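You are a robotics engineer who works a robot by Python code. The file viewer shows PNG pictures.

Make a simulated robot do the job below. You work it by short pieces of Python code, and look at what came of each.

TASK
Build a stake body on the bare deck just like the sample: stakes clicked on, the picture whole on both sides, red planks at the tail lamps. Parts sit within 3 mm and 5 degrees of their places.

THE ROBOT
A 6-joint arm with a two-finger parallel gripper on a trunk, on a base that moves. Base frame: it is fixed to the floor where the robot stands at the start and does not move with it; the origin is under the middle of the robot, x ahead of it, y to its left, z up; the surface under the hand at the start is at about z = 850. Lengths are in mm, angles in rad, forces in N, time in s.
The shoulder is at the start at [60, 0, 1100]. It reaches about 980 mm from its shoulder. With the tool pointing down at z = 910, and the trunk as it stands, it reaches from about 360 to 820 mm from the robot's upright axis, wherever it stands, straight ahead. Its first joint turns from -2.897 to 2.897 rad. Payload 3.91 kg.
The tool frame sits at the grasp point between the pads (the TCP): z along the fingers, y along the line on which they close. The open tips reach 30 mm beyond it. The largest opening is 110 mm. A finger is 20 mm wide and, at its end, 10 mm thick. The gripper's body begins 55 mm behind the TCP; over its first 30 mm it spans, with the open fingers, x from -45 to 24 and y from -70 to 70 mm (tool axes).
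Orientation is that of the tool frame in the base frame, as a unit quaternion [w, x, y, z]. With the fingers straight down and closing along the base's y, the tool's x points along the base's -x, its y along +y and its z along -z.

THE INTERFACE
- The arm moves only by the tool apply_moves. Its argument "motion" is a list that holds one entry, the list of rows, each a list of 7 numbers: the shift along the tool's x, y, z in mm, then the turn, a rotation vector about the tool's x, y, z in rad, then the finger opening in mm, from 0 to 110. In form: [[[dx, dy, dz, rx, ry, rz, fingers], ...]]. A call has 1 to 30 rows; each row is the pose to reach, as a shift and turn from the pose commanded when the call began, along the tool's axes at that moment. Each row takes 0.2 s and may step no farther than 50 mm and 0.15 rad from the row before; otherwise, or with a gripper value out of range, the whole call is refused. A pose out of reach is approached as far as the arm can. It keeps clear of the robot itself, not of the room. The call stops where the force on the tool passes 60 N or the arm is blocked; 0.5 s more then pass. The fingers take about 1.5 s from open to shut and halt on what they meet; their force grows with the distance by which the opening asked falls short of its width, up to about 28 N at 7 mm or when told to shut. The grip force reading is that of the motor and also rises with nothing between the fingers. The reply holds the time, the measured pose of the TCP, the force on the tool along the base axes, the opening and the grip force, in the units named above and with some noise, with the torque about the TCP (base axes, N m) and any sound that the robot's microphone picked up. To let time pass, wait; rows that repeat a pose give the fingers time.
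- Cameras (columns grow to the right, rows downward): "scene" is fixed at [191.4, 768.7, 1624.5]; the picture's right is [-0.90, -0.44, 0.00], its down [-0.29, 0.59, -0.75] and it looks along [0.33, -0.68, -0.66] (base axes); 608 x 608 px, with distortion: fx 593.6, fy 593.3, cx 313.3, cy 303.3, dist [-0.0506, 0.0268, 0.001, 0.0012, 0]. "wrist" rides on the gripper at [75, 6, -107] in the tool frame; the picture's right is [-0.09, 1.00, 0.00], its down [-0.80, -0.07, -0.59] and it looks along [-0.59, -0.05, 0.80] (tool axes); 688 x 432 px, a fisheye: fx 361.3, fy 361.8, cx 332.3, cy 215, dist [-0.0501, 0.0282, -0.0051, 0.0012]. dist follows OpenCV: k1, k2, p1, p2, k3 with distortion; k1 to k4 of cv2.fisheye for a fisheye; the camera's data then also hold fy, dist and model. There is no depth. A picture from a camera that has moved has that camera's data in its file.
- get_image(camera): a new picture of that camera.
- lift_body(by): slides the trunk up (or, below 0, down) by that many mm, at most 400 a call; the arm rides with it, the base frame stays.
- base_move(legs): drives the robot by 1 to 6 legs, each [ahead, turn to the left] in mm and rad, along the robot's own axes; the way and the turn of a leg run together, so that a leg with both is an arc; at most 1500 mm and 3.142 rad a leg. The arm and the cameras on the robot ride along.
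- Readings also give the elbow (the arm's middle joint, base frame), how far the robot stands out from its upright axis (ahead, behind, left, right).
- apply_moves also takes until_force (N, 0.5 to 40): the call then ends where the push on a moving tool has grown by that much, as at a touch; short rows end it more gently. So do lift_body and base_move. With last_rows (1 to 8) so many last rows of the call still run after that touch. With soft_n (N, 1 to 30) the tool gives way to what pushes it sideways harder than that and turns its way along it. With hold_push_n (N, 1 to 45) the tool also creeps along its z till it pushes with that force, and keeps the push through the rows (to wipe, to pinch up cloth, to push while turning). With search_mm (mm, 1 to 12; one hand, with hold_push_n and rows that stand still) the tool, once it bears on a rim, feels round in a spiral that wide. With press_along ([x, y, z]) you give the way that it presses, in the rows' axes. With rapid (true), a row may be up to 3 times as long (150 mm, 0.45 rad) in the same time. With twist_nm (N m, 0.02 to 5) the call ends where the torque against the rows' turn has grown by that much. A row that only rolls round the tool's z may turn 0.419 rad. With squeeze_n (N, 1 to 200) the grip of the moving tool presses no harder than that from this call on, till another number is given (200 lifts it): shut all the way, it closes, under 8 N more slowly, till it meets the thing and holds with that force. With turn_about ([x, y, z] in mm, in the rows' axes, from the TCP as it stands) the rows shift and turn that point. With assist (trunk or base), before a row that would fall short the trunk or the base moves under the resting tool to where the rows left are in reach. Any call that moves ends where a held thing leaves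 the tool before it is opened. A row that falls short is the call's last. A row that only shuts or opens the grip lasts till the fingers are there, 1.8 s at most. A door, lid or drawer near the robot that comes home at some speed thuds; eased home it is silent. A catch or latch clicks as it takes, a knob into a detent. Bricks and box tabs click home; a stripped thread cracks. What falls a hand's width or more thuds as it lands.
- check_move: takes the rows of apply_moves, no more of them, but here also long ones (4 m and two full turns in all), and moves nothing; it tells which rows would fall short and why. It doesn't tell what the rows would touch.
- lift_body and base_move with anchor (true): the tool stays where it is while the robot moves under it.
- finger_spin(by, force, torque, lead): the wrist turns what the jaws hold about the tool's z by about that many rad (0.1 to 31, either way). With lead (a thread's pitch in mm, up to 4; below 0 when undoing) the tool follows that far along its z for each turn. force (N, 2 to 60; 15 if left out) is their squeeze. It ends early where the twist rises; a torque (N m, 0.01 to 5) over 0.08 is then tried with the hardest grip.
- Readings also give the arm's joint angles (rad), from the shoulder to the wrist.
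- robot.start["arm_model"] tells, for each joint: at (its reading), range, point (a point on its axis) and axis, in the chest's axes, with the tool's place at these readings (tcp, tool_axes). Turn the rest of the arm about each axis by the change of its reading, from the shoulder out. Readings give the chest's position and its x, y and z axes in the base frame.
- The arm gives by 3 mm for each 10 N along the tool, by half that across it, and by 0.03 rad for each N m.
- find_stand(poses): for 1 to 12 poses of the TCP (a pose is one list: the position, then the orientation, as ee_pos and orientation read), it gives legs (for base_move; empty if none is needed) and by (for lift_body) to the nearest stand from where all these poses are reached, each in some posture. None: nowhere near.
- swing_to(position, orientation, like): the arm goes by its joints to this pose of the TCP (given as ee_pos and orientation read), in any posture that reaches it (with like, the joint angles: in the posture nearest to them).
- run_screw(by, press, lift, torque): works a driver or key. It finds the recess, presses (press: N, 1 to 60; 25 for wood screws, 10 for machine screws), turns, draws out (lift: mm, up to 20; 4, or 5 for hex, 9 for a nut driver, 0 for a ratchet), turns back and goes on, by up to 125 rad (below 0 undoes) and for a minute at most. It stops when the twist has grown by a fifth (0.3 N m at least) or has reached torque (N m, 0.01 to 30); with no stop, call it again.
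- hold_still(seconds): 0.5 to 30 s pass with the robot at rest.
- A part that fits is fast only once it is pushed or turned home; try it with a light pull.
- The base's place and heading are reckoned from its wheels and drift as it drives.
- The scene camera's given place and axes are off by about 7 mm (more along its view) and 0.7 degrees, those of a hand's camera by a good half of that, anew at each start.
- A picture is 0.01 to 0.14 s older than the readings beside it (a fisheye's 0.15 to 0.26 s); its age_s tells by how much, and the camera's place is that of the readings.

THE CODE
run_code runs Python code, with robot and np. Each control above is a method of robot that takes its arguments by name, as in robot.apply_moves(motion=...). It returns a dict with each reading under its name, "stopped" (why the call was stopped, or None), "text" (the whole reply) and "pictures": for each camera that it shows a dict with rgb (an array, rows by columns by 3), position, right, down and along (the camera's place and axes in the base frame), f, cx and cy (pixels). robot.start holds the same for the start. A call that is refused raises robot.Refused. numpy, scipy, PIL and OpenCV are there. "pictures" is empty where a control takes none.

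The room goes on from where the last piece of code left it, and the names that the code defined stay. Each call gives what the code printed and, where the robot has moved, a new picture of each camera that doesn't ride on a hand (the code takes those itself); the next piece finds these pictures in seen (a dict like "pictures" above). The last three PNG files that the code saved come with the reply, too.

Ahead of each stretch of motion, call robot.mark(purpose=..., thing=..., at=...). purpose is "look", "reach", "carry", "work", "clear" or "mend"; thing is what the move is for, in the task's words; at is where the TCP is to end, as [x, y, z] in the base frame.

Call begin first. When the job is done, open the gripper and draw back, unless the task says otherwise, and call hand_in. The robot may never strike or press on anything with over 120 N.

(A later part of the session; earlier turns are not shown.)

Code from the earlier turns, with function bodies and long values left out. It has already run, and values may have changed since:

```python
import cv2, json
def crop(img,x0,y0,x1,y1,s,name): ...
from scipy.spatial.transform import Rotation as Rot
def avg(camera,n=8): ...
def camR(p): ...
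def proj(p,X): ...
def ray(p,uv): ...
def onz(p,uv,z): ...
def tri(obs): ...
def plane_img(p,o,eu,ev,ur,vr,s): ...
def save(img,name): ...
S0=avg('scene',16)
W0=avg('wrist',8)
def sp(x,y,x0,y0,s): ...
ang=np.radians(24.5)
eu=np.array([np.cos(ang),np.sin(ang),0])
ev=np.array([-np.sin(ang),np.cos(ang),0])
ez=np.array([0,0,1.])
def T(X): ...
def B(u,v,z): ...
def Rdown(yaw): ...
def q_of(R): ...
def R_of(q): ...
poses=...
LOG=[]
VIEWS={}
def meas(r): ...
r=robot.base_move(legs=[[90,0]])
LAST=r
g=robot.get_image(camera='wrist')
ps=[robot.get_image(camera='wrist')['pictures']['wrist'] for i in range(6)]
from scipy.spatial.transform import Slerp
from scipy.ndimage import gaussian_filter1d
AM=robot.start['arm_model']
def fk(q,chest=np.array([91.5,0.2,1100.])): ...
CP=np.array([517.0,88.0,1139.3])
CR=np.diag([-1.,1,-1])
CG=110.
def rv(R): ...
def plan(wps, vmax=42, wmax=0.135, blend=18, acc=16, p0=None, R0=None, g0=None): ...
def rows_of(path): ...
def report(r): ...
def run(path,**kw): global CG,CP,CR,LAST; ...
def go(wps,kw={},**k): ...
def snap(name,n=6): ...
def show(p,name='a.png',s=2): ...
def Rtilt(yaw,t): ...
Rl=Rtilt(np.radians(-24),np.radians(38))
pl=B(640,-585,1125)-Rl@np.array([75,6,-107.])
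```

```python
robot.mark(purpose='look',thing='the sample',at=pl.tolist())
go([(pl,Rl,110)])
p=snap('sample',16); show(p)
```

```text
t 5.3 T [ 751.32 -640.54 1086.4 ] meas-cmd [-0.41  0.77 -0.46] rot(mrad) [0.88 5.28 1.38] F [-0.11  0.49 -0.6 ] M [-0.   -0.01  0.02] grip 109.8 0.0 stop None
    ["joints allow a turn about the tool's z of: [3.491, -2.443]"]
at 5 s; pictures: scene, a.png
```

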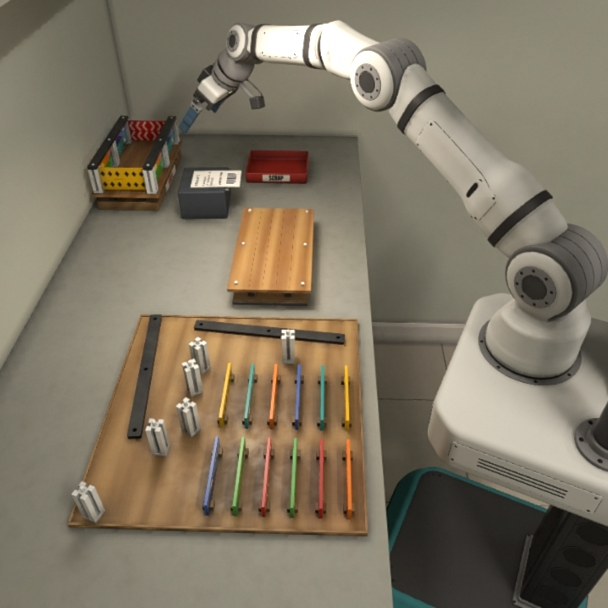

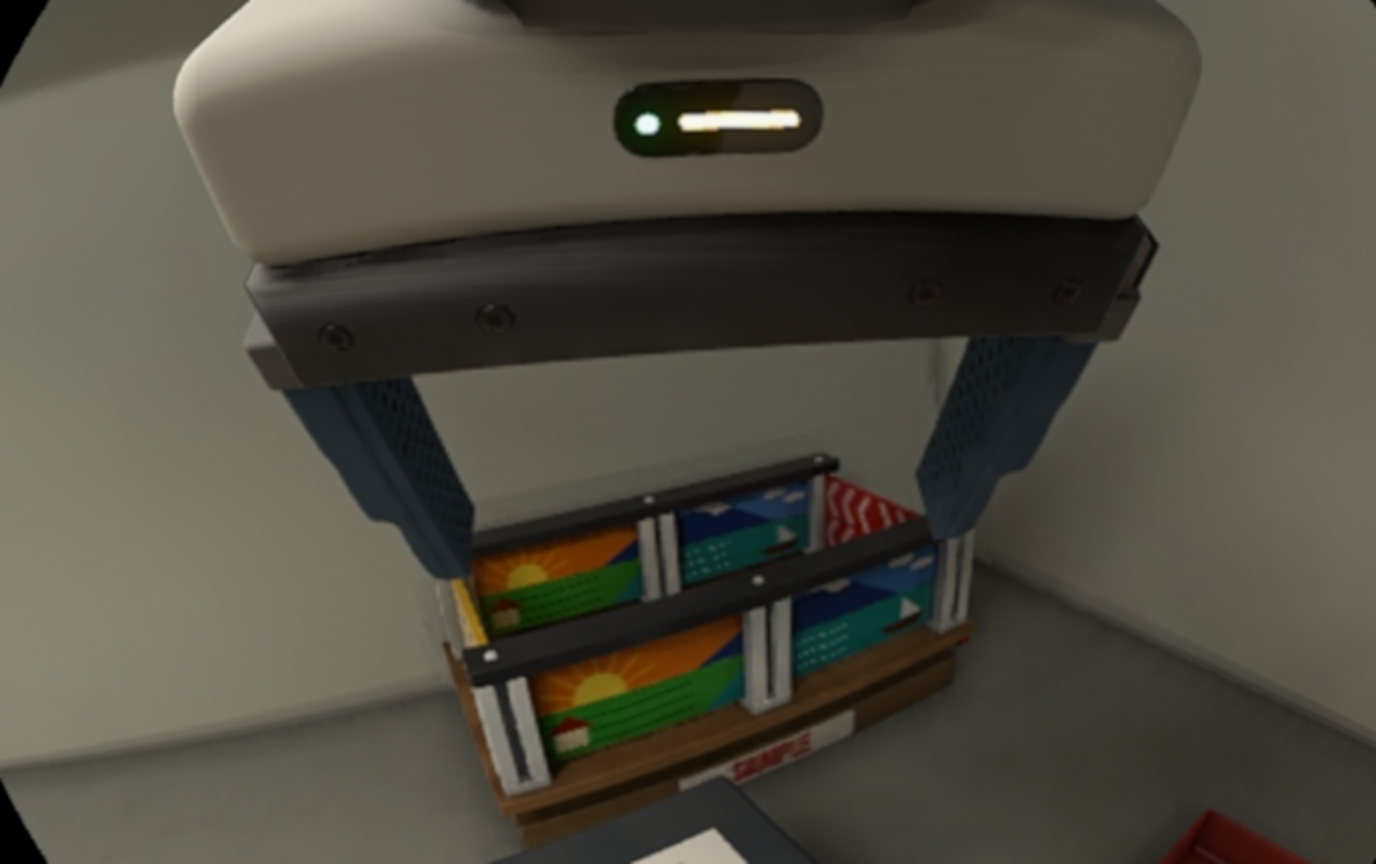

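```python
p=VIEWS['sample']
im=p['rgb'][::-1,::-1].copy(); im=(255*(im/255.)**0.7).astype(np.uint8)
crop(im,210,215,500,432,5,'a.png')
S1=avg('scene',24)
t=plane_img(S1,B(0,0,920),-ev,-eu,(590,695),(-830,-685),6); save(t,'b.png')
```

```text
at 5 s; pictures: a.png, b.png
```

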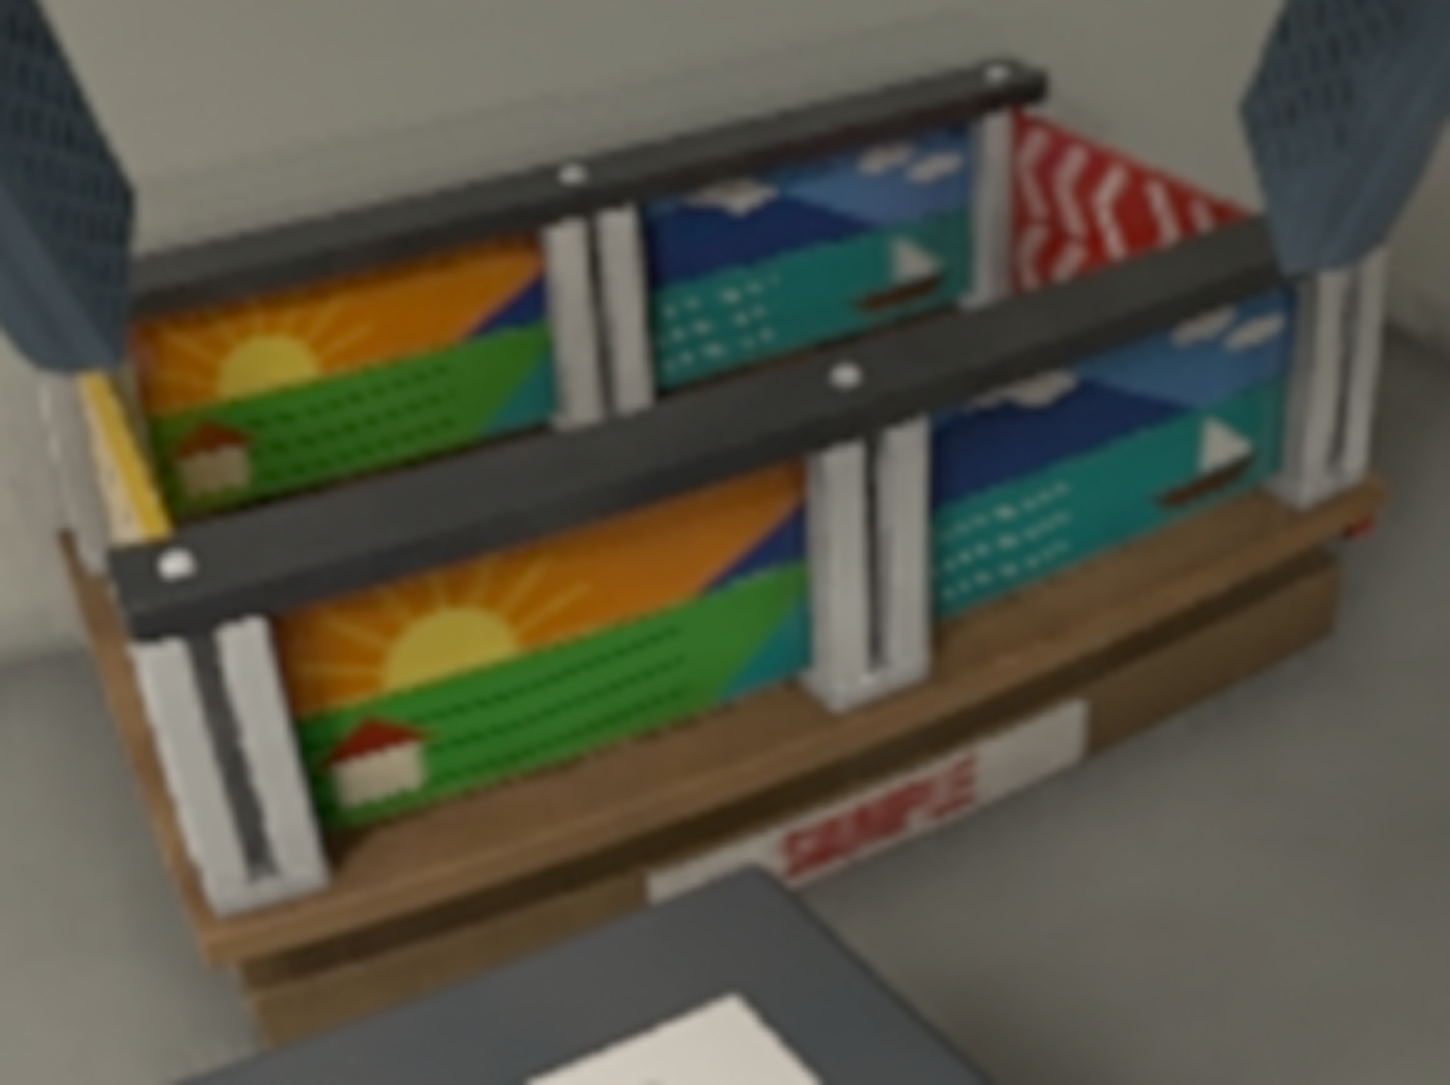

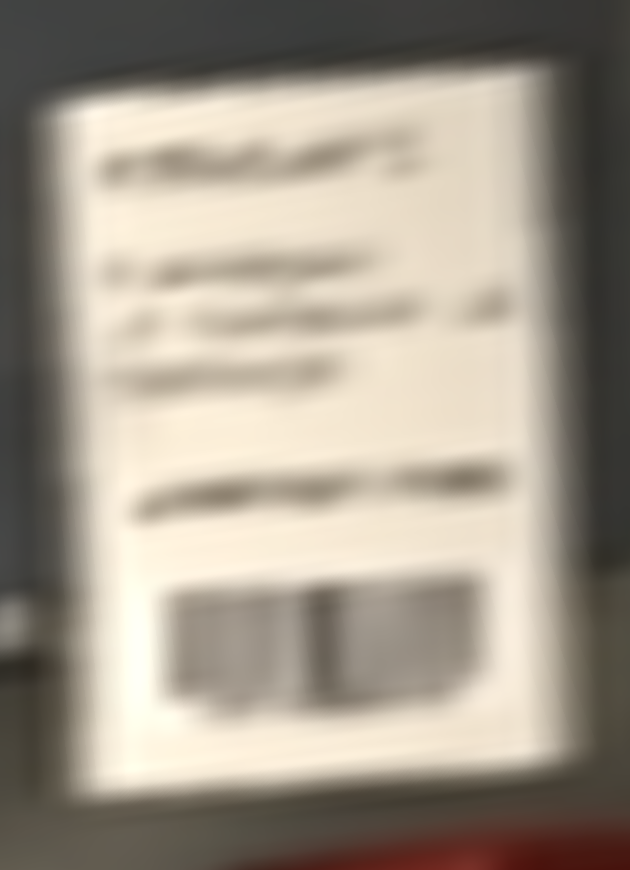

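```python
robot.mark(purpose='reach',thing='first stake',at=B(555,-118,912).tolist())
go([(B(598,-412,1020),Rdown(0),50)])
p=snap('deck1',12); show(p)
```

```text
t 8.3 T [ 598.72 -412.09 1019.8 ] meas-cmd [ 0.72 -0.09 -0.2 ] rot(mrad) [-1.95  0.42  3.66] F [-0.85  0.06 -0.2 ] M [-0.   -0.01 -0.01] grip 50.1 0.2 stop None
    ["joints allow a turn about the tool's z of: [3.665, -2.269]"]
at 8 s; pictures: scene, a.png
```

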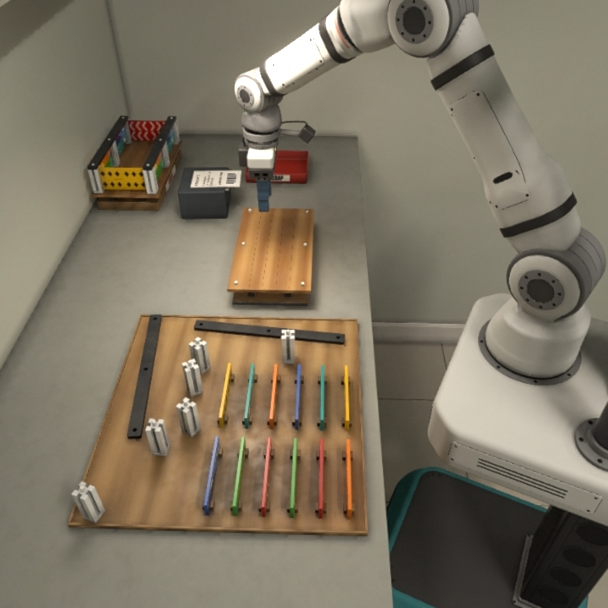

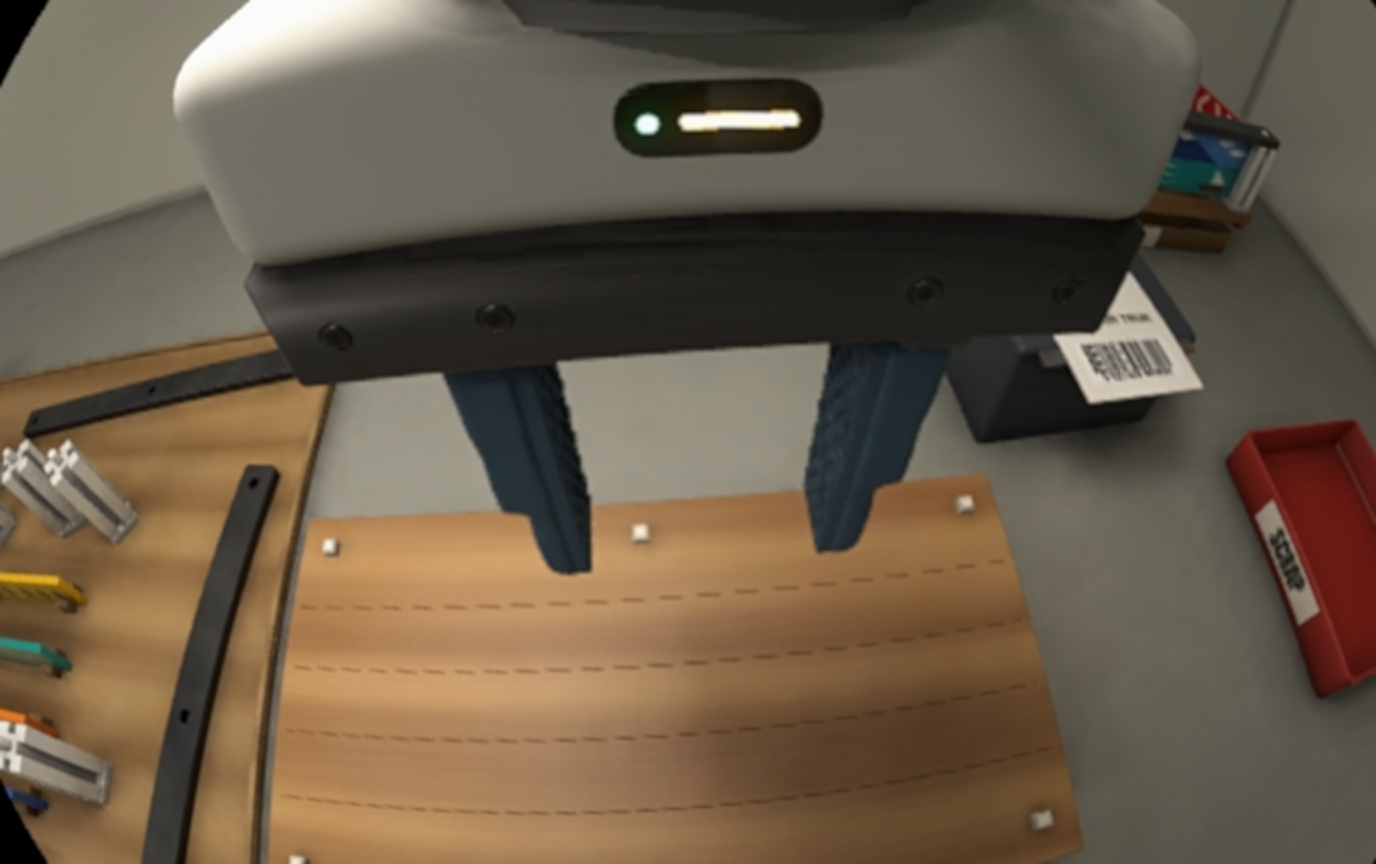

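```python
W0['cp']=np.array([425.5,87.9,1139.3]); W0['cr']=np.diag([-1.,1,-1]); W0['mp'],W0['mr']=meas(robot.start); W0['q']=robot.start['joint angles']; W0['grip']=109.8
VIEWS['w0']=W0
def fl(x,y,s=2,x0=0,y0=0):
    a,b=sp(x,y,x0,y0,s); return np.array([687-a,431-b])
def tiles(items,name,h=12,s=10,cols=6,flip=True,gamma=1):
    # items: (img,uv,[marks])
    out=[]
    for it in items:
        img,uv=it[0],np.array(it[1],float)
        g=(np.arange(2*h*s)+0.5)/s-h
        if flip: g=-g
        U,V=np.meshgrid(uv[0]+g,uv[1]+g)
        t=cv2.remap(img,U.astype(np.float32),V.astype(np.float32),cv2.INTER_CUBIC)
        if gamma!=1: t=(255*(t/255.)**gamma).astype(np.uint8)
        for m in (it[2] if len(it)>2 else [uv]):
            d=(np.array(m)-uv)*(-1 if flip else 1); c=((d+h)*s-0.5)
            cv2.circle(t,(int(round(c[0]*16)),int(round(c[1]*16))),2*16,(255,0,0),-1,cv2.LINE_AA,4)
        t[0,:]=0;t[:,0]=0
        out.append(t)
    while len(out)%cols: out.append(np.zeros_like(out[0]))
    save(np.vstack([np.hstack(out[i:i+cols]) for i in range(0,len(out),cols)]),name)
d=VIEWS['deck1']; w1=VIEWS['w1']
tiles([(d['rgb'],fl(*q)) for q in [(330,547),(640,533),(964,505),(1042,820),(253,483),(184,716)]]+[(w1['rgb'],fl(*q)) for q in [(772,427),(926,354),(1152,411),(1049,490),(897,592),(695,611)]],'a.png')
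crop(w1['rgb'][::-1,::-1].copy(),280,320,340,385,12,'b.png')
crop(d['rgb'][::-1,::-1].copy(),0,340,70,420,12,'c.png')
for k,p in VIEWS.items():
    Rm=camR(p); 
    print(k,p['cr'].T@(p['position']-p['cp']),np.round((Rm@p['cr']),4).tolist())
    f,fr=fk(p['q']); print('   fk-cmd',f-p['cp'],1000*rv(fr@p['cr'].T),'meas-cmd',p['mp']-p['cp'],1000*rv(p['mr']@p['cr'].T))
```

```text
w1 [  73.3    6.1 -106.8] [[-0.0867, 0.9962, 0.0011], [-0.8003, -0.069, -0.5956], [-0.5933, -0.0525, 0.8033]]
   fk-cmd [ 0.24  0.08 -0.02] [-0.1   0.3  -0.07] meas-cmd [-1.   0.5 -0.2] [2. 0. 2.]
sample [  75.4     7.02 -106.42] [[-0.0878, 0.9961, -0.0006], [-0.8044, -0.0713, -0.5898], [-0.5876, -0.0513, 0.8076]]
   fk-cmd [-2.09 -0.42  0.07] [-0.02  3.48  0.08] meas-cmd [-0.69  0.53 -0.46] [-1.39  5.17  1.38]
deck1 [  73.05    6.6  -106.2 ] [[-0.0848, 0.9964, 0.0009], [-0.8012, -0.0677, -0.5945], [-0.5923, -0.0511, 0.8041]]
   fk-cmd [-0.31 -1.1   0.85] [-1.72 -0.31  3.49] meas-cmd [ 0.69  0.22 -0.2 ] [-1.95 -0.42  3.66]
w0 [  73.2    6.1 -107.2] [[-0.0861, 0.9963, 0.0012], [-0.802, -0.0686, -0.5933], [-0.591, -0.0521, 0.805]]
   fk-cmd [91.74  0.18 -0.02] [-0.1   0.3  -0.07] meas-cmd [ 0.7  0.6 -0.9] [2. 0. 0.]
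at 8 s; pictures: a.png, b.png, c.png
```

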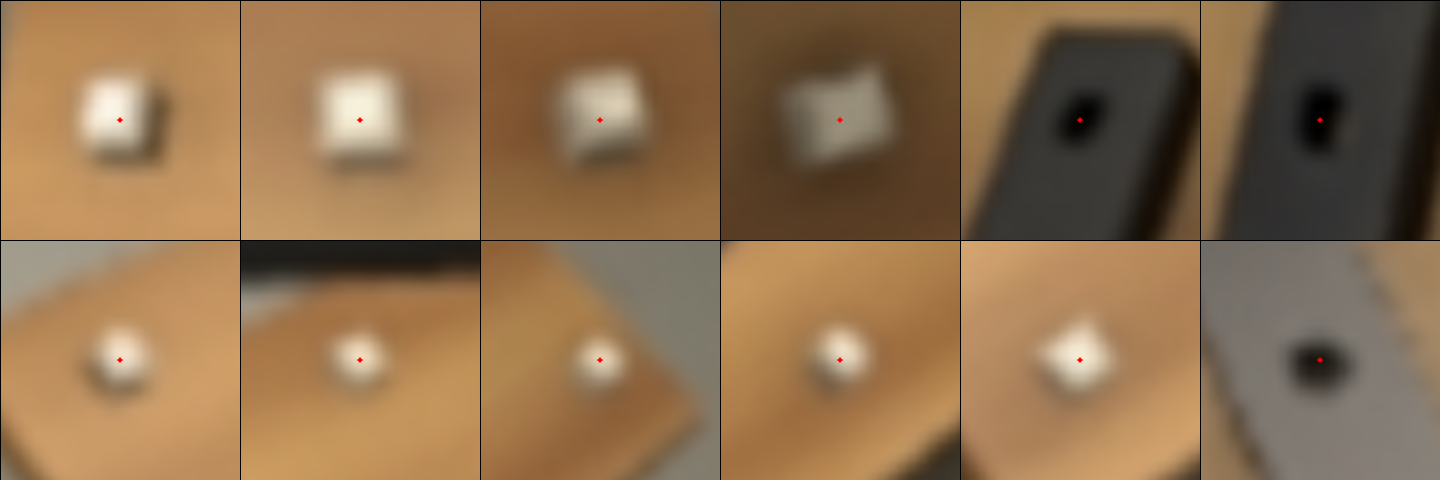

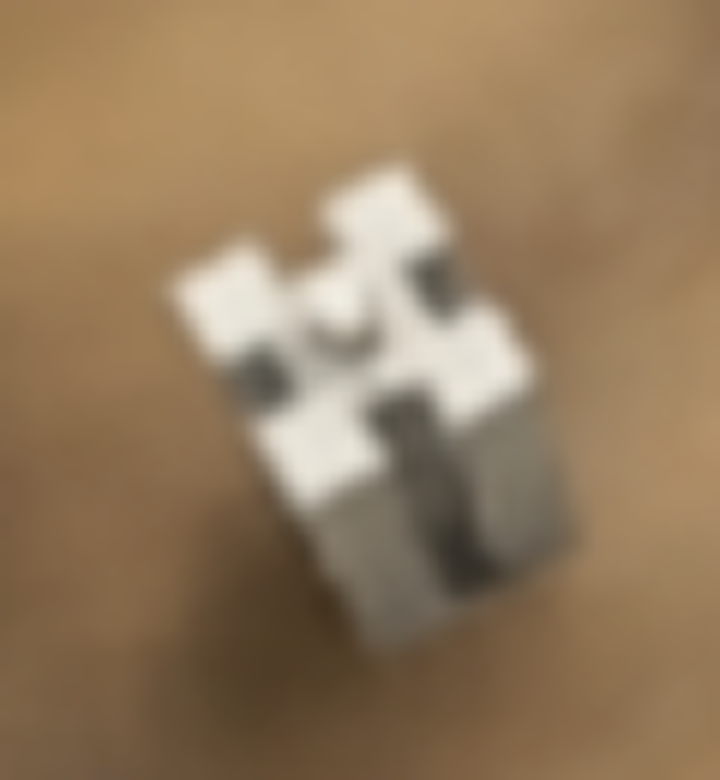

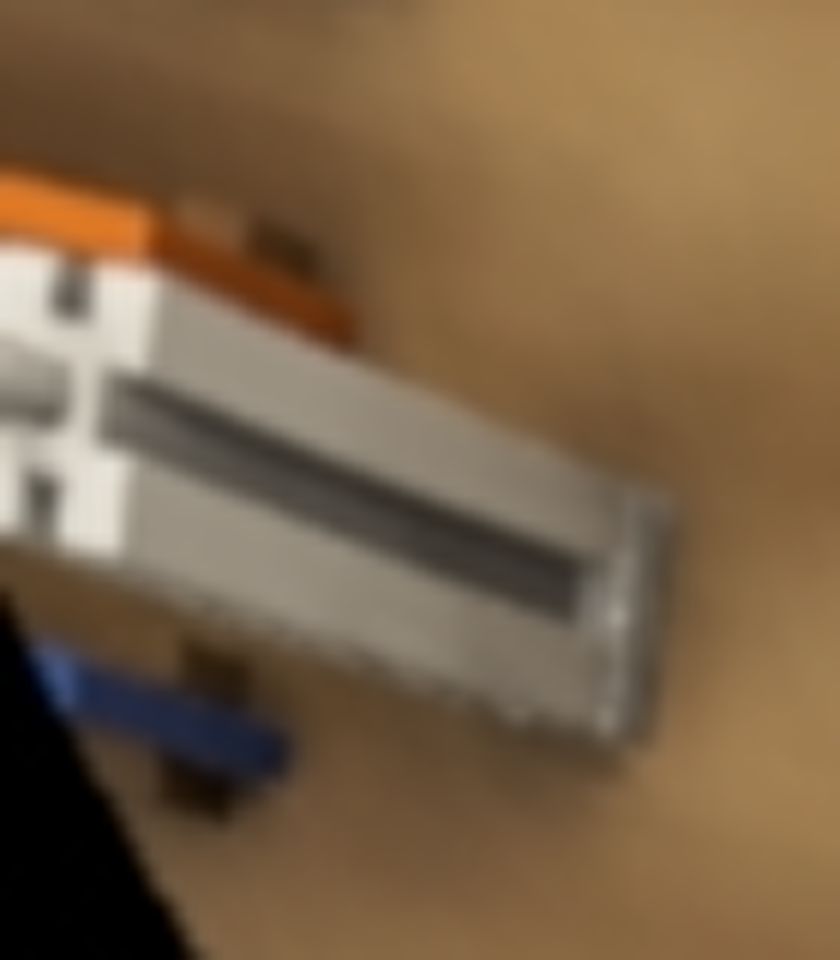

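```python
from scipy.optimize import least_squares
from scipy.ndimage import map_coordinates
print(LAST['pictures'].keys())
if 'wrist' in LAST['pictures']:
    q=LAST['pictures']['wrist']; mp,mr=meas(LAST); print(q['position'],VIEWS['deck1']['position'],mr.T@(q['position']-mp))
def blob(img,uv,kind,rad=4.):
    im=img.astype(float)
    ch=im[...,2] if kind=='b' else -im.mean(2)
    uv=np.array(uv,float)
    for it in range(6):
        g=np.arange(-rad*1.5,rad*1.5+.01,0.25); U,V=np.meshgrid(g,g); rr=np.hypot(U,V)
        a=map_coordinates(ch,[uv[1]+V,uv[0]+U],order=1,mode='nearest')
        bg=np.median(a[(rr>rad)&(rr<rad*1.4)]); pk=a[rr<rad].max()
        w=np.clip(a-(bg+0.35*(pk-bg)),0,None)*(rr<=rad)
        uv=uv+np.array([(w*U).sum(),(w*V).sum()])/w.sum()
    return uv
OBS=[] # view, name, uv, sigma
def add(view,name,uv,kind=None,rad=4,sig=0.4):
    img=(S1 if view=='scene' else VIEWS[view])['rgb']
    if view=='scene': img=S0['rgb']
    if kind: uv=blob(img,uv,kind,rad)
    OBS.append((view,name,np.array(uv,float),sig))
# studs: N=near side (small u), F=far side; 0 front(+v),1 mid,2 rear
for n,q in zip(['sF2','sN2','sF1','sN1','sF0','sN0'],[(478,421),(822,426),(439,619),(812,625),(396,855),(796,860)]): add('scene',n,sp(*q,170,140,6),'b',3,0.3)
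for n,q in zip(['pF2','pN2','pF1','pN1','pF0','pN0'],[(388,68),(824,72),(262,264),(723,267),(118,490),(611,494)]): add('scene',n,sp(*q,80,110,9),'b',2.2,0.3)
for n,q in zip(['hB0','hB1','hB2','hA0','hA1','hA2'],[(380,75),(343,275),(298,519),(563,97),(835,124),(1113,150)]): add('scene',n,sp(*q,60,300,4),'d',2.6,0.3)
for n,q in zip(['pF2','pF1','pN1','pN0'],[(997,73),(572,174),(845,376),(176,564)]): add('sample',n,fl(*q,5,210,215),'b',3.5,0.5)
for n,q in zip(['sF0','sF1','sF2','sN2'],[(330,547),(640,533),(964,505),(1042,820)]): add('deck1',n,fl(*q),'b',6.5,0.7)
for n,q in zip(['hA0','hA1','hB1','hB2'],[(253,483),(184,716),(151,390),(35,421)]): add('deck1',n,fl(*q),'d',4 if 'A' in n else 2.5,0.5)
for n,q in zip(['sF0','sF1','sN2','sN1','sN0'],[(772,427),(926,354),(1152,411),(1049,490),(897,592)]): add('w1',n,fl(*q),'b',4.5,0.5)
for n,q in zip(['hA0','hA1','hA2','hB2'],[(619,446),(695,611),(791,810),(280,519)]): add('w1',n,fl(*q),'d',4 if 'A' in n else 3,0.4)
add('w0','sN0',sp(513,407,0,0,2),'b',4.5,0.5); add('w0','hA2',sp(605,207,0,0,2),'d',4.5,0.4); add('w0','hA1',sp(693,381,0,0,2),'d',4,0.4)
tiles([((S0 if v=='scene' else VIEWS[v])['rgb'],uv) for v,n,uv,s in OBS],'a.png',h=8,s=8,cols=11)
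Rc0=np.array([[-0.0865,0.9963,0.0],[-0.802,-0.0695,-0.5933],[-0.591,-0.0515,0.805]]); u_,s_,vt_=np.linalg.svd(Rc0); Rc0=u_@vt_
tc0=np.array([74.3,6.,-107.])
def prior(p):
    f,fr=fk(p['q']); 
    Rcam=camR(p).T@Rc0  # tool R from camera reading
    dr=0.6*rv(fr@p['cr'].T)+0.2*rv(p['mr']@p['cr'].T)+0.2*rv(Rcam@p['cr'].T)
    R=Rot.from_rotvec(dr).as_matrix()@p['cr']
    pos=0.5*p['mp']+0.5*(p['position']-Rcam@tc0)
    return pos,R
HE=np.zeros(6)
def cam_at(p,pos,R,he):
    q=dict(p); Rc=Rc0@Rot.from_rotvec(he[3:]/1000).as_matrix().T
    M=Rc@R.T; q['right'],q['down'],q['along']=M; q['position']=pos+R@(tc0+he[:3]); return q
def moved(p,d):
    q=dict(p); M=camR(p)@Rot.from_rotvec(d[3:]/1000).as_matrix().T
    q['right'],q['down'],q['along']=M; q['position']=p['position']+d[:3]; return q
def BA():
    vs=sorted({o[0] for o in OBS}-{'scene'}); ns=sorted({o[1] for o in OBS})
    pr={v:prior(VIEWS[v]) for v in vs}
    X0=[]
    for n in ns:
        ob=[(S0 if v=='scene' else VIEWS[v],uv) for v,m,uv,s in OBS if m==n]
        X0.append(tri(ob)[0] if len(ob)>1 else onz(ob[0][0],ob[0][1],{'s':893,'p':960,'h':862}[n[0]])[0])
    def unpack(x):
        he=x[:6]; cams={'scene':moved(S0,x[6:12])}
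        for i,v in enumerate(vs):
            d=x[12+6*i:18+6*i]; cams[v]=cam_at(VIEWS[v],pr[v][0]+d[:3],Rot.from_rotvec(d[3:]/1000).as_matrix()@pr[v][1],he)
        return he,cams,dict(zip(ns,x[12+6*len(vs):].reshape(-1,3)))
    def res(x):
        he,cams,X=unpack(x); r=[he/np.array([3,3,3,5,5,5]),x[6:12]/np.array([7,7,7,10,10,10])]
        for i,v in enumerate(vs): r.append(x[12+6*i:18+6*i]/(np.array([2,2,.6,1,1,3]) if v=='w0' else np.array([.6,.6,.6,1,1,1])))
        for v,n,uv,s in OBS: r.append((proj(cams[v],X[n])-uv)/s)
        for k,sg in (('s',0.2),('p',0.3),('h',0.5)):
            z=np.array([X[n][2] for n in ns if n[0]==k]); r.append((z-z.mean())/sg)
        return np.concatenate(r)
    s=least_squares(res,np.r_[np.zeros(12+6*len(vs)),np.ravel(X0)],loss='soft_l1',f_scale=2)
    he,cams,X=unpack(s.x); sd=np.sqrt(np.diag(np.linalg.inv(s.jac.T@s.jac)))
    print('cost',s.cost,'he',he,sd[:6],'scene',s.x[6:12])
    for i,v in enumerate(vs): print(v,s.x[12+6*i:18+6*i],[np.round(proj(cams[v],X[n])-uv,1).tolist() for w,n,uv,_ in OBS if w==v])
    for n in ns: print(n,T(X[n]))
    return he,cams,X
HE,CAMS,PTS=BA()
```

```text
dict_keys([])
cost 30.95545581314754 he [  5.33  -2.1  -11.56   6.71   1.73   0.82] [2.97 2.49 3.91 2.32 2.85 3.08] scene [-16.26  -1.57   4.3    0.17   7.63   4.  ]
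deck1 [ 0.25 -0.12  0.43  0.3  -0.15 -0.06] [[-0.2, 0.1], [0.0, 0.3], [-0.0, 0.2], [-0.1, -0.1], [0.1, -0.0], [-0.1, -0.2], [-0.0, 0.2], [0.2, 0.2]]
sample [-0.28  0.01 -0.38  0.06  0.43 -0.29] [[-0.8, -0.1], [0.2, -0.3], [0.2, -0.1], [0.1, 0.1]]
w0 [-0.3  -1.02  0.11 -0.08 -0.03  0.32] [[-0.1, 0.1], [-0.1, -0.1], [0.1, 0.1]]
w1 [ 0.13  0.22 -0.19 -0.19 -0.07  0.28] [[0.2, -0.1], [-0.0, 0.4], [0.2, 0.1], [-0.0, 0.0], [-0.0, -0.0], [-0.1, 0.0], [-0.0, -0.1], [0.2, 0.0], [-0.2, -0.2]]
hA0 [ 708.51 -184.06  861.45]
hA1 [ 579.34 -171.13  861.51]
hA2 [ 449.86 -158.47  861.37]
hB0 [ 799.3  -196.27  861.45]
hB1 [785.69 -66.81 861.42]
hB2 [772.33  62.97 861.49]
pF0 [1024.87 -607.54  965.79]
pF1 [1026.42 -741.13  965.72]
pF2 [1029.94 -877.89  966.01]
pN0 [ 894.98 -608.89  965.72]
pN1 [ 895.93 -741.98  965.71]
pN2 [ 897.09 -879.1   965.79]
sF0 [ 649.36 -265.03  900.69]
sF1 [ 650.4  -394.73  900.67]
sF2 [ 651.33 -524.36  900.68]
sN0 [ 519.61 -265.38  900.69]
sN1 [ 520.21 -395.77  900.68]
sN2 [ 521.4  -524.78  900.69]
at 8 s; pictures: a.png
```

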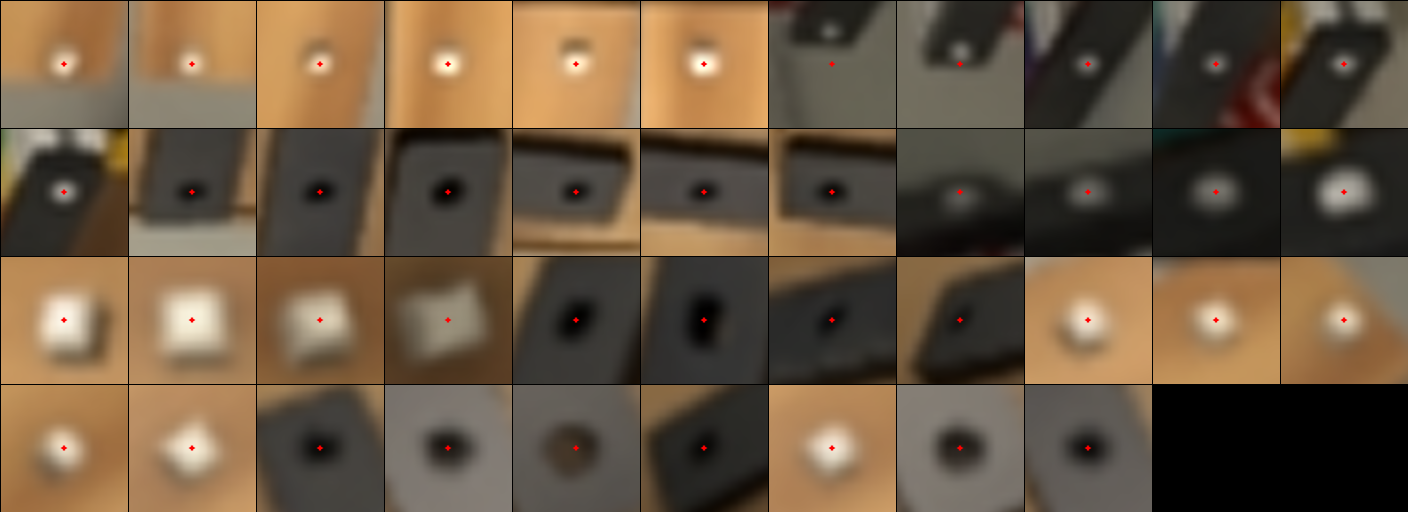

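```python
OBS=[o for o in OBS if not(o[0]=='scene' and o[1] in('pF2','pN2'))]
add('scene','pF2',sp(388,68,80,110,9)); add('scene','pN2',sp(824,72,80,110,9))
HE,CAMS,PTS=BA()
def toolcam(p,he=None): return cam_at(p,np.zeros(3),np.eye(3),HE if he is None else he)
def overlay(p,segs,box,s,name=None,gamma=0.75,pts=[]):
    # box in flipped coordinates
    x0,y0,x1,y1=box
    im=p['rgb'][::-1,::-1] if p['model']=='fisheye' else p['rgb']
    t=cv2.resize(np.ascontiguousarray(im[y0:y1,x0:x1]),None,fx=s,fy=s,interpolation=cv2.INTER_CUBIC)
    t=(255*(t/255.)**gamma).astype(np.uint8)
    def tr(uv):
        if p['model']=='fisheye': uv=np.array([687,431])-uv
        return np.round(((uv-[x0,y0]+0.5)*s-0.5)*16).astype(np.int32)
    for sg in segs:
        a,b=np.array(sg[0],float),np.array(sg[1],float); X=a+(b-a)*np.linspace(0,1,12)[:,None]
        cv2.polylines(t,[tr(proj(p,X))],False,sg[2] if len(sg)>2 else (255,0,0),1,cv2.LINE_AA,4)
    for q in pts:
        c=tr(np.array(q,float)); cv2.circle(t,(int(c[0]),int(c[1])),24,(0,255,0),-1,cv2.LINE_AA,4)
    if name: save(t,name)
    return t
def fingers(g):
    s=[]
    for sy in (1,-1):
        y=sy*g/2
        s+=[((10,y,-40),(10,y,30)),((-10,y,-40),(-10,y,30)),((10,y,30),(-10,y,30)),((10,y,30),(10,y+sy*10,30))]
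    return s
overlay(toolcam(VIEWS['deck1'],np.zeros(6)),fingers(50.1),(210,160,490,300),5,'a.png',0.6)
overlay(toolcam(VIEWS['w1'],np.zeros(6)),fingers(109.8),(130,160,560,300),3,'b.png',0.6)
```

```text
cost 14.140905095590238 he [ 7.46 -1.21 -9.02  5.99  1.31  3.66] [3.11 2.4  3.74 2.3  2.87 3.07] scene [-17.49   1.56  -0.31  -0.91   4.97   0.23]
deck1 [ 0.12 -0.15  0.41  0.18 -0.1  -0.13] [[-0.1, 0.1], [0.1, 0.2], [-0.2, 0.2], [-0.1, -0.2], [0.1, -0.0], [-0.1, -0.2], [-0.1, 0.2], [0.1, 0.2]]
sample [-0.2   0.06 -0.4   0.16  0.42 -0.03] [[-0.1, -0.5], [0.1, 0.1], [-0.1, -0.1], [0.1, 0.0]]
w0 [-0.26 -0.82  0.1  -0.07 -0.03  0.24] [[-0.1, 0.1], [-0.1, -0.1], [0.1, 0.1]]
w1 [ 0.18  0.15 -0.11 -0.35 -0.18  0.1 ] [[0.2, -0.1], [-0.1, 0.4], [0.1, 0.2], [-0.0, -0.0], [0.1, -0.1], [-0.1, 0.0], [0.0, -0.1], [0.3, 0.0], [-0.3, -0.2]]
hA0 [ 707.2  -183.26  858.8 ]
hA1 [ 577.99 -169.85  858.77]
hA2 [ 448.48 -156.73  858.58]
hB0 [ 798.07 -196.19  858.77]
hB1 [784.79 -66.22 858.81]
hB2 [771.82  63.83 858.89]
pF0 [1021.52 -607.2   965.06]
pF1 [1021.97 -738.88  965.03]
pF2 [1023.26 -871.04  965.12]
pN0 [ 891.63 -607.72  965.01]
pN1 [ 891.83 -738.8   965.1 ]
pN2 [ 891.22 -869.04  965.06]
sF0 [ 647.7  -264.13  898.07]
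sF1 [ 648.32 -394.01  898.07]
sF2 [ 648.79 -523.8   898.09]
sN0 [ 517.85 -263.87  898.08]
sN1 [ 518.01 -394.37  898.08]
sN2 [ 518.82 -523.7   898.08]
at 8 s; pictures: a.png, b.png
```

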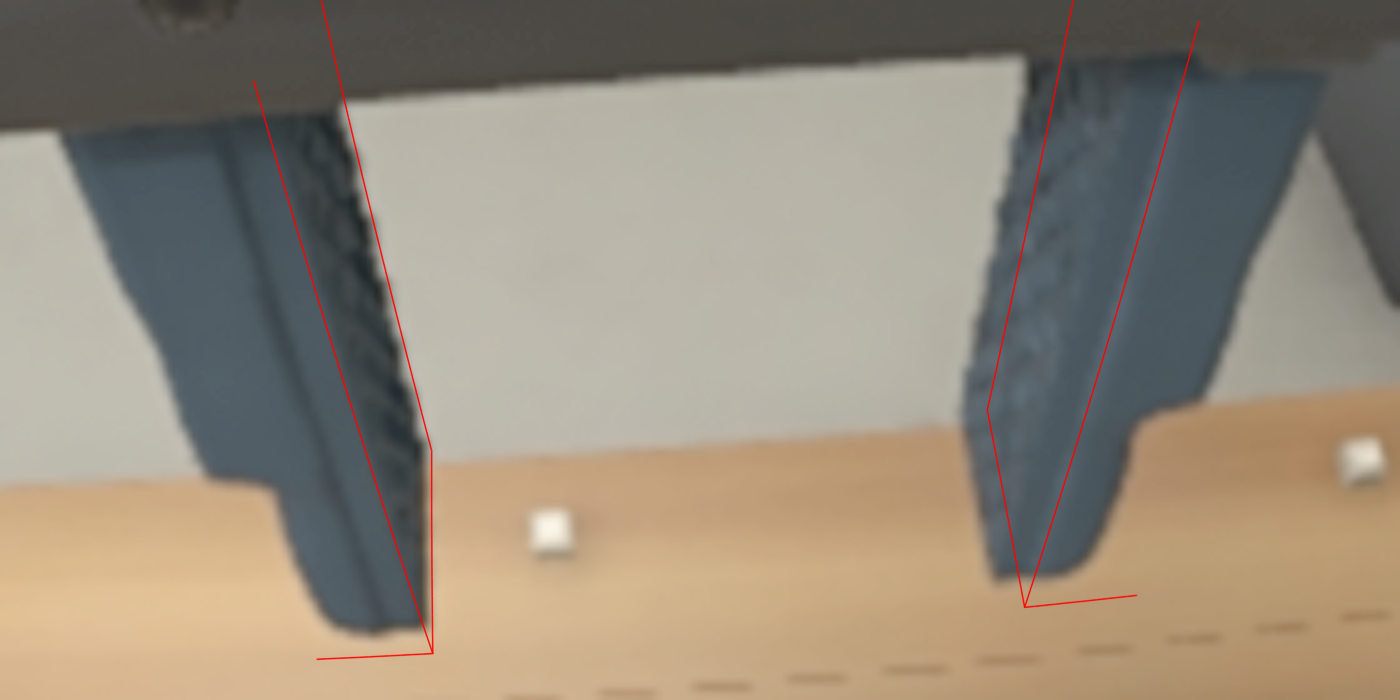

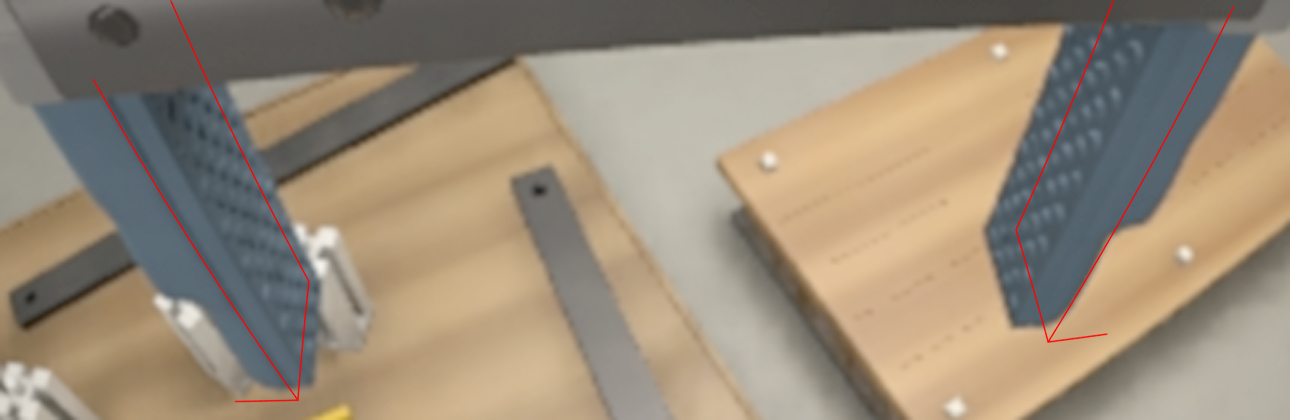

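```python
FO=[((10,1,50.1),fl(423,628,5,210,160)),((-10,1,50.1),fl(424,448,5,210,160)),((10,-1,50.1),fl(993,579,5,210,160)),((-10,-1,50.1),fl(962,405,5,210,160)),
    ((10,1,109.8),fl(313,385,3,130,160)),((-10,1,109.8),fl(321,285,3,130,160)),((10,-1,109.8),fl(1011,326,3,130,160)),((-10,-1,109.8),fl(986,232,3,130,160))]
tiles([(VIEWS['deck1' if k[2]<60 else 'w1']['rgb'],uv) for k,uv in FO],'a.png',h=14,s=10,cols=4,gamma=0.6)
def fres(x):
    c=toolcam(W0,x[:6])
    return np.concatenate([(proj(c,np.array([k[0]*(1+x[7]/10),k[1]*(k[2]/2+x[6]),30.]))-uv)/(0.5 if k[0]>0 else 1.0) for k,uv in FO])
s=least_squares(lambda x:np.r_[fres(x),x[:3]/8,x[3:6]/6,x[6]/1,x[7]/0.5],np.zeros(8)); print(s.x,np.sqrt(np.diag(np.linalg.inv(s.jac.T@s.jac))),fres(s.x))
```

```text
[  9.14  -1.1  -14.12  -3.52   0.12   6.3    1.65  -0.42] [1.09 0.99 1.17 4.99 5.9  3.17 0.3  0.17] [-0.59  0.54  0.24 -0.76  0.28 -0.15  0.37 -0.78  0.31  0.05  0.06  0.94 -0.6  -0.6   0.48  0.91]
at 8 s; pictures: a.png
```

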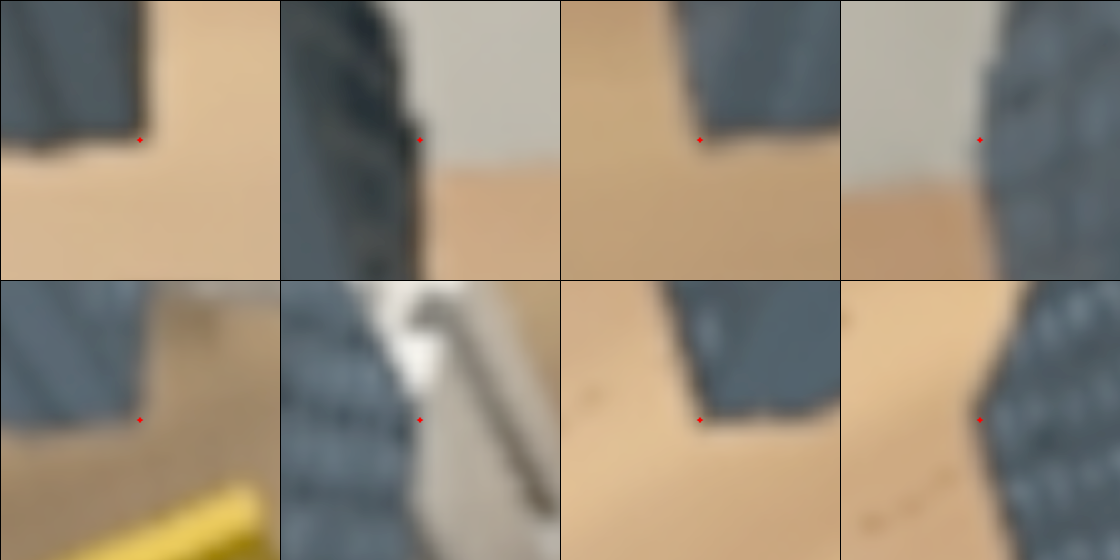

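```python
INTR=np.zeros(3)
def cam_at(p,pos,R,he,intr=None):
    intr=INTR if intr is None else intr
    q=dict(p); Rc=Rc0@Rot.from_rotvec(he[3:]/1000).as_matrix().T
    M=Rc@R.T; q['right'],q['down'],q['along']=M; q['position']=pos+R@(tc0+he[:3])
    q['f']=361.3+intr[0]; q['fy']=361.8+intr[0]; q['cx']=332.3+intr[1]; q['cy']=215+intr[2]
    return q
def BA(verbose=True,fs=1.0):
    global INTR
    vs=sorted({o[0] for o in OBS}-{'scene'}); ns=sorted({o[1] for o in OBS})
    pr={v:prior(VIEWS[v]) for v in vs}
    X0=[]
    for n in ns:
        if n in PTS: X0.append(PTS[n]); continue
        ob=[(CAMS[v] if v in CAMS else cam_at(VIEWS[v],*pr[v],HE),uv) for v,m,uv,s in OBS if m==n]
        X0.append(tri(ob)[0] if len(ob)>1 else onz(ob[0][0],ob[0][1],{'s':895,'p':960,'h':860,'t':920,'k':880}[n[0]])[0])
    K=18
    byv={v:[o for o in OBS if o[0]==v] for v in vs+['scene']}
    def unpack(x):
        he=x[:6]; cams={'scene':moved(S0,x[6:12])}
        for i,v in enumerate(vs):
            d=x[K+6*i:K+6+6*i]; cams[v]=cam_at(VIEWS[v],pr[v][0]+d[:3],Rot.from_rotvec(d[3:]/1000).as_matrix()@pr[v][1],he,x[12:15])
        return he,cams,dict(zip(ns,x[K+6*len(vs):].reshape(-1,3)))
    def res(x):
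        he,cams,X=unpack(x); r=[he/np.array([6,4,8,6,6,6]),x[6:12]/np.array([10,10,10,10,10,10]),x[12:15]/1.5,x[15:18]/np.array([1,.5,1])]
        for i,v in enumerate(vs): r.append(x[K+6*i:K+6+6*i]/(np.array([2,2,.6,1,1,3]) if v=='w0' else np.array([.6,.6,.6,1,1,1])))
        for v,ob in byv.items():
            r.append(((proj(cams[v],np.array([X[o[1]] for o in ob]))-np.array([o[2] for o in ob]))/np.array([o[3] for o in ob])[:,None]).ravel())
        for k,sg in (('s',0.1),('p',0.3),('h',0.5),('t',0.4),('k',0.4)):
            z=np.array([X[n][2] for n in ns if n[0]==k]); 
            if len(z): r.append((z-z.mean())/sg)
        c=cam_at(W0,np.zeros(3),np.eye(3),he,x[12:15])
        r+=[(proj(c,np.array([k[0]*(1+x[16]/10),k[1]*(k[2]/2+x[15]),30.+x[17]]))-uv)/(fs*(0.5 if k[0]>0 else 1.0)) for k,uv in FO]
        return np.concatenate(r)
    x0=np.r_[np.zeros(K+6*len(vs)),np.ravel(X0)]; x0[:6]=HE
    s=least_squares(res,x0,loss='soft_l1',f_scale=2)
    he,cams,X=unpack(s.x); sd=np.sqrt(np.diag(np.linalg.inv(s.jac.T@s.jac))); INTR=s.x[12:15].copy()
    print('cost',s.cost,'he',he,sd[:6],'scene',s.x[6:12],'intr',s.x[12:15],sd[12:15],'finger',s.x[15:18])
    if verbose:
      for i,v in enumerate(vs): print(v,s.x[K+6*i:K+6+6*i],'maxres',max(np.abs(proj(cams[v],X[n])-uv).max() for w,n,uv,_ in OBS if w==v).round(1))
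      for n in ns: print(n,T(X[n]))
    return he,cams,X
HE,CAMS,PTS=BA()
def box(c,yaw,l,w,z0,z1,col=(255,0,0)):
    a=ang+yaw; e1=np.array([np.cos(a),np.sin(a),0]); e2=np.array([-np.sin(a),np.cos(a),0]); c=np.array([c[0],c[1],0])
    P=[c+e1*l/2*i+e2*w/2*j for i,j in ((1,1),(-1,1),(-1,-1),(1,-1))]
    s=[]
    for i in range(4):
        s+=[(P[i]+ez*z1,P[(i+1)%4]+ez*z1,col),(P[i]+ez*z0,P[(i+1)%4]+ez*z0,col),(P[i]+ez*z0,P[i]+ez*z1,col)]
    return s
# stake A top corners in w1 and scene
cs=[(168,288),(402,160),(538,375),(305,510)]
for z in (908,912,916):
    X=T(onz(CAMS['w1'],[fl(*q,12,280,320) for q in cs],z)); print(z,X.mean(0),X[:,:2].round(1).tolist())
print(tri([(CAMS['w1'],fl(305,510,12,280,320)),(CAMS['deck1'],fl(160,265,12,0,340))]))
X,e=tri([(CAMS['w1'],fl(538,375,12,280,320)),(CAMS['deck1'],fl(125,555,12,0,340))]); print(T(X),e)
X,e=tri([(CAMS['w1'],fl(583,545,12,280,320)),(CAMS['deck1'],fl(650,745,12,0,340))]); print(T(X),e)
im=plane_img(CAMS['scene'],B(0,0,914),-ev,-eu,(-260,170),(-850,-490),3.3); save(im,'a.png')
```

```text
cost 12.962463186844907 he [  9.16   0.43 -14.07   2.49   0.31   7.64] [0.85 0.43 1.42 3.33 3.8  2.81] scene [-11.86   4.36   6.82   0.21   8.4   -5.73] intr [0.13 0.87 0.01] [1.07 1.31 1.1 ] finger [ 1.7  -0.41  0.2 ]
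deck1 [-0.25 -0.13  0.09  0.06  0.07 -0.04] maxres 0.3
sample [-0.    0.02 -0.04  0.13  0.17 -0.05] maxres 0.4
w0 [-0.1  -0.44  0.09 -0.04 -0.03  0.39] maxres 0.1
w1 [ 0.3   0.14 -0.16 -0.4  -0.18  0.23] maxres 0.3
hA0 [ 706.54 -182.13  863.97]
hA1 [ 577.41 -168.13  863.95]
hA2 [ 447.98 -154.35  863.85]
hB0 [ 797.01 -194.99  864.  ]
hB1 [784.75 -65.49 864.04]
hB2 [772.58  64.47 864.22]
pF0 [1017.06 -604.89  969.75]
pF1 [1016.48 -735.54  969.72]
pF2 [1016.58 -866.33  969.8 ]
pN0 [ 887.59 -604.79  969.71]
pN1 [ 886.76 -734.84  969.78]
pN2 [ 885.43 -864.53  969.75]
sF0 [ 646.69 -262.77  902.84]
sF1 [ 646.53 -392.54  902.84]
sF2 [ 646.19 -522.09  902.84]
sN0 [ 516.84 -262.01  902.84]
sN1 [ 516.24 -392.31  902.84]
sN2 [ 516.36 -521.44  902.84]
908 [ 539.97 -103.87  908.  ] [[550.8, -91.8], [551.9, -114.7], [529.4, -115.8], [527.9, -93.1]]
912 [ 538.77 -103.75  912.  ] [[549.5, -91.8], [550.5, -114.5], [528.3, -115.5], [526.8, -93.1]]
916 [ 537.57 -103.64  916.  ] [[548.1, -91.9], [549.2, -114.3], [527.2, -115.3], [525.8, -93.2]]
(array([530.92, 140.61, 898.38]), [array([5.6, 8.6]), array([ -0.6, -11.1])])
[ 526.81 -115.17  917.78] [array([0.1, 0.1]), array([-0. , -0.1])]
[ 526.59 -114.6   855.93] [array([0.1, 0.2]), array([-0. , -0.3])]
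at 8 s; pictures: a.png
```

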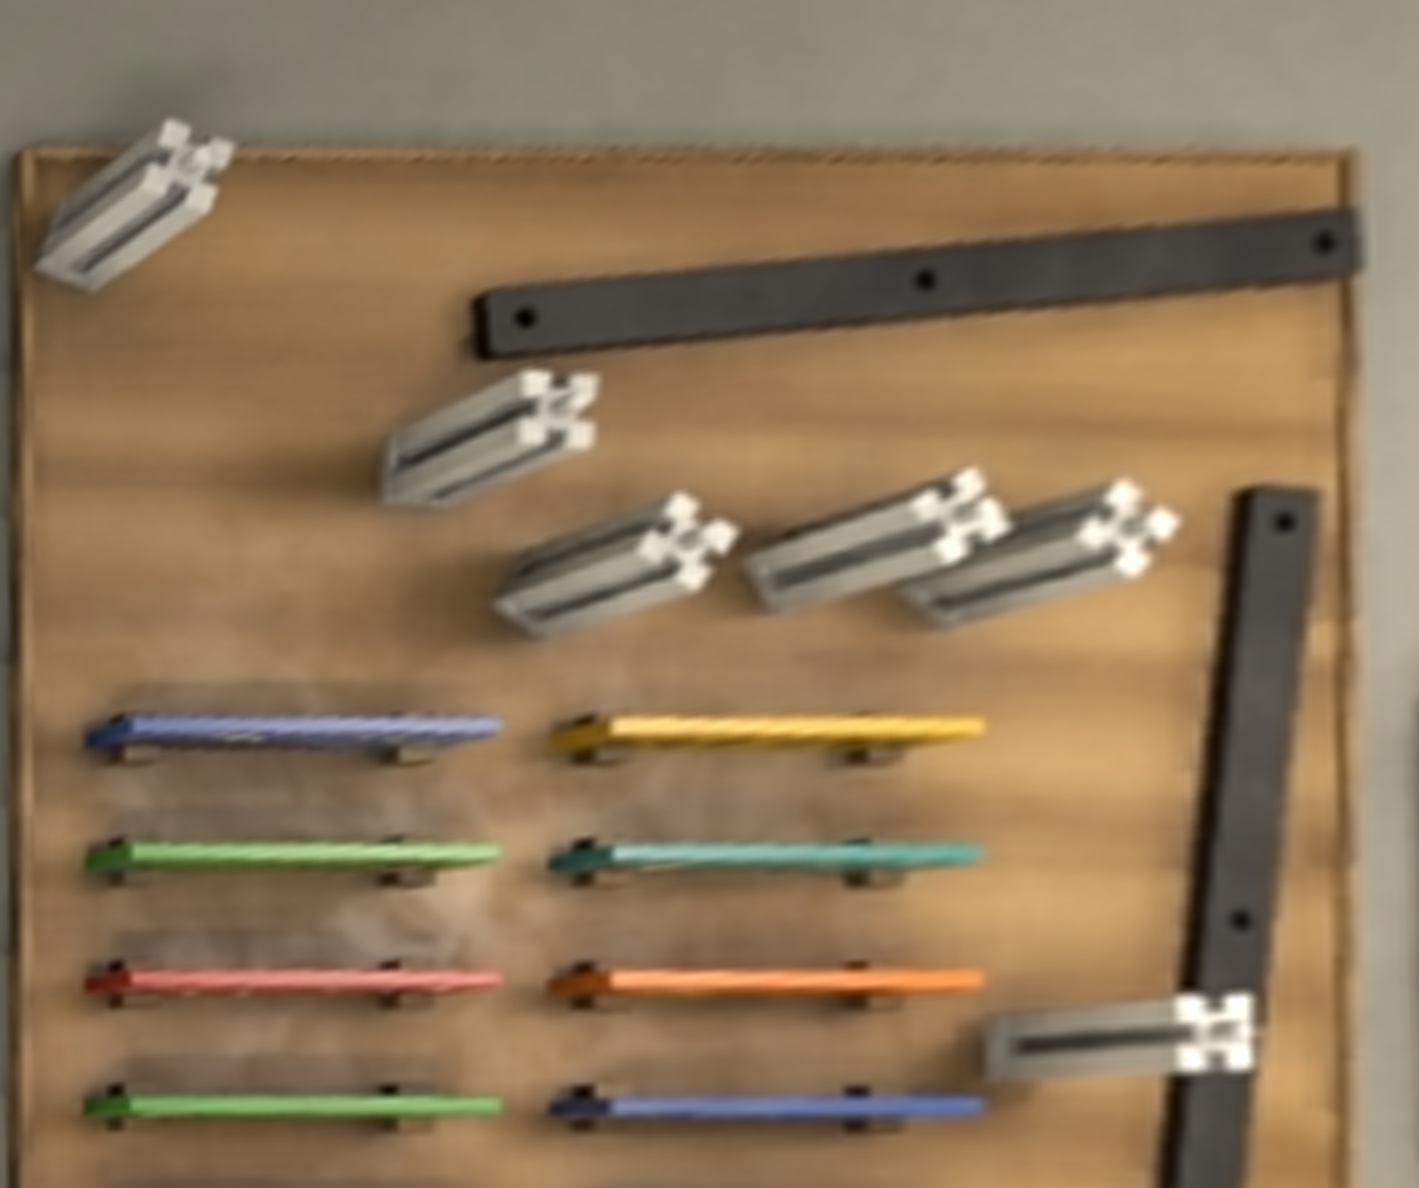

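```python
go([(B(537.2,-103.6,985),Rdown(np.radians(92.5)),44)])
p=snap('A_pre',12); show(p)
```

```text
t 12.1 T [ 535.82 -102.31  985.5 ] meas-cmd [-1.38  1.29  0.5 ] rot(mrad) [-0.54 -2.78  5.68] F [-0.65  0.51 -0.4 ] M [ 0.   -0.01 -0.01] grip 44.1 0.0 stop None
    ["joints allow a turn about the tool's z of: [4.712, -1.222]"]
at 12 s; pictures: scene, a.png
```

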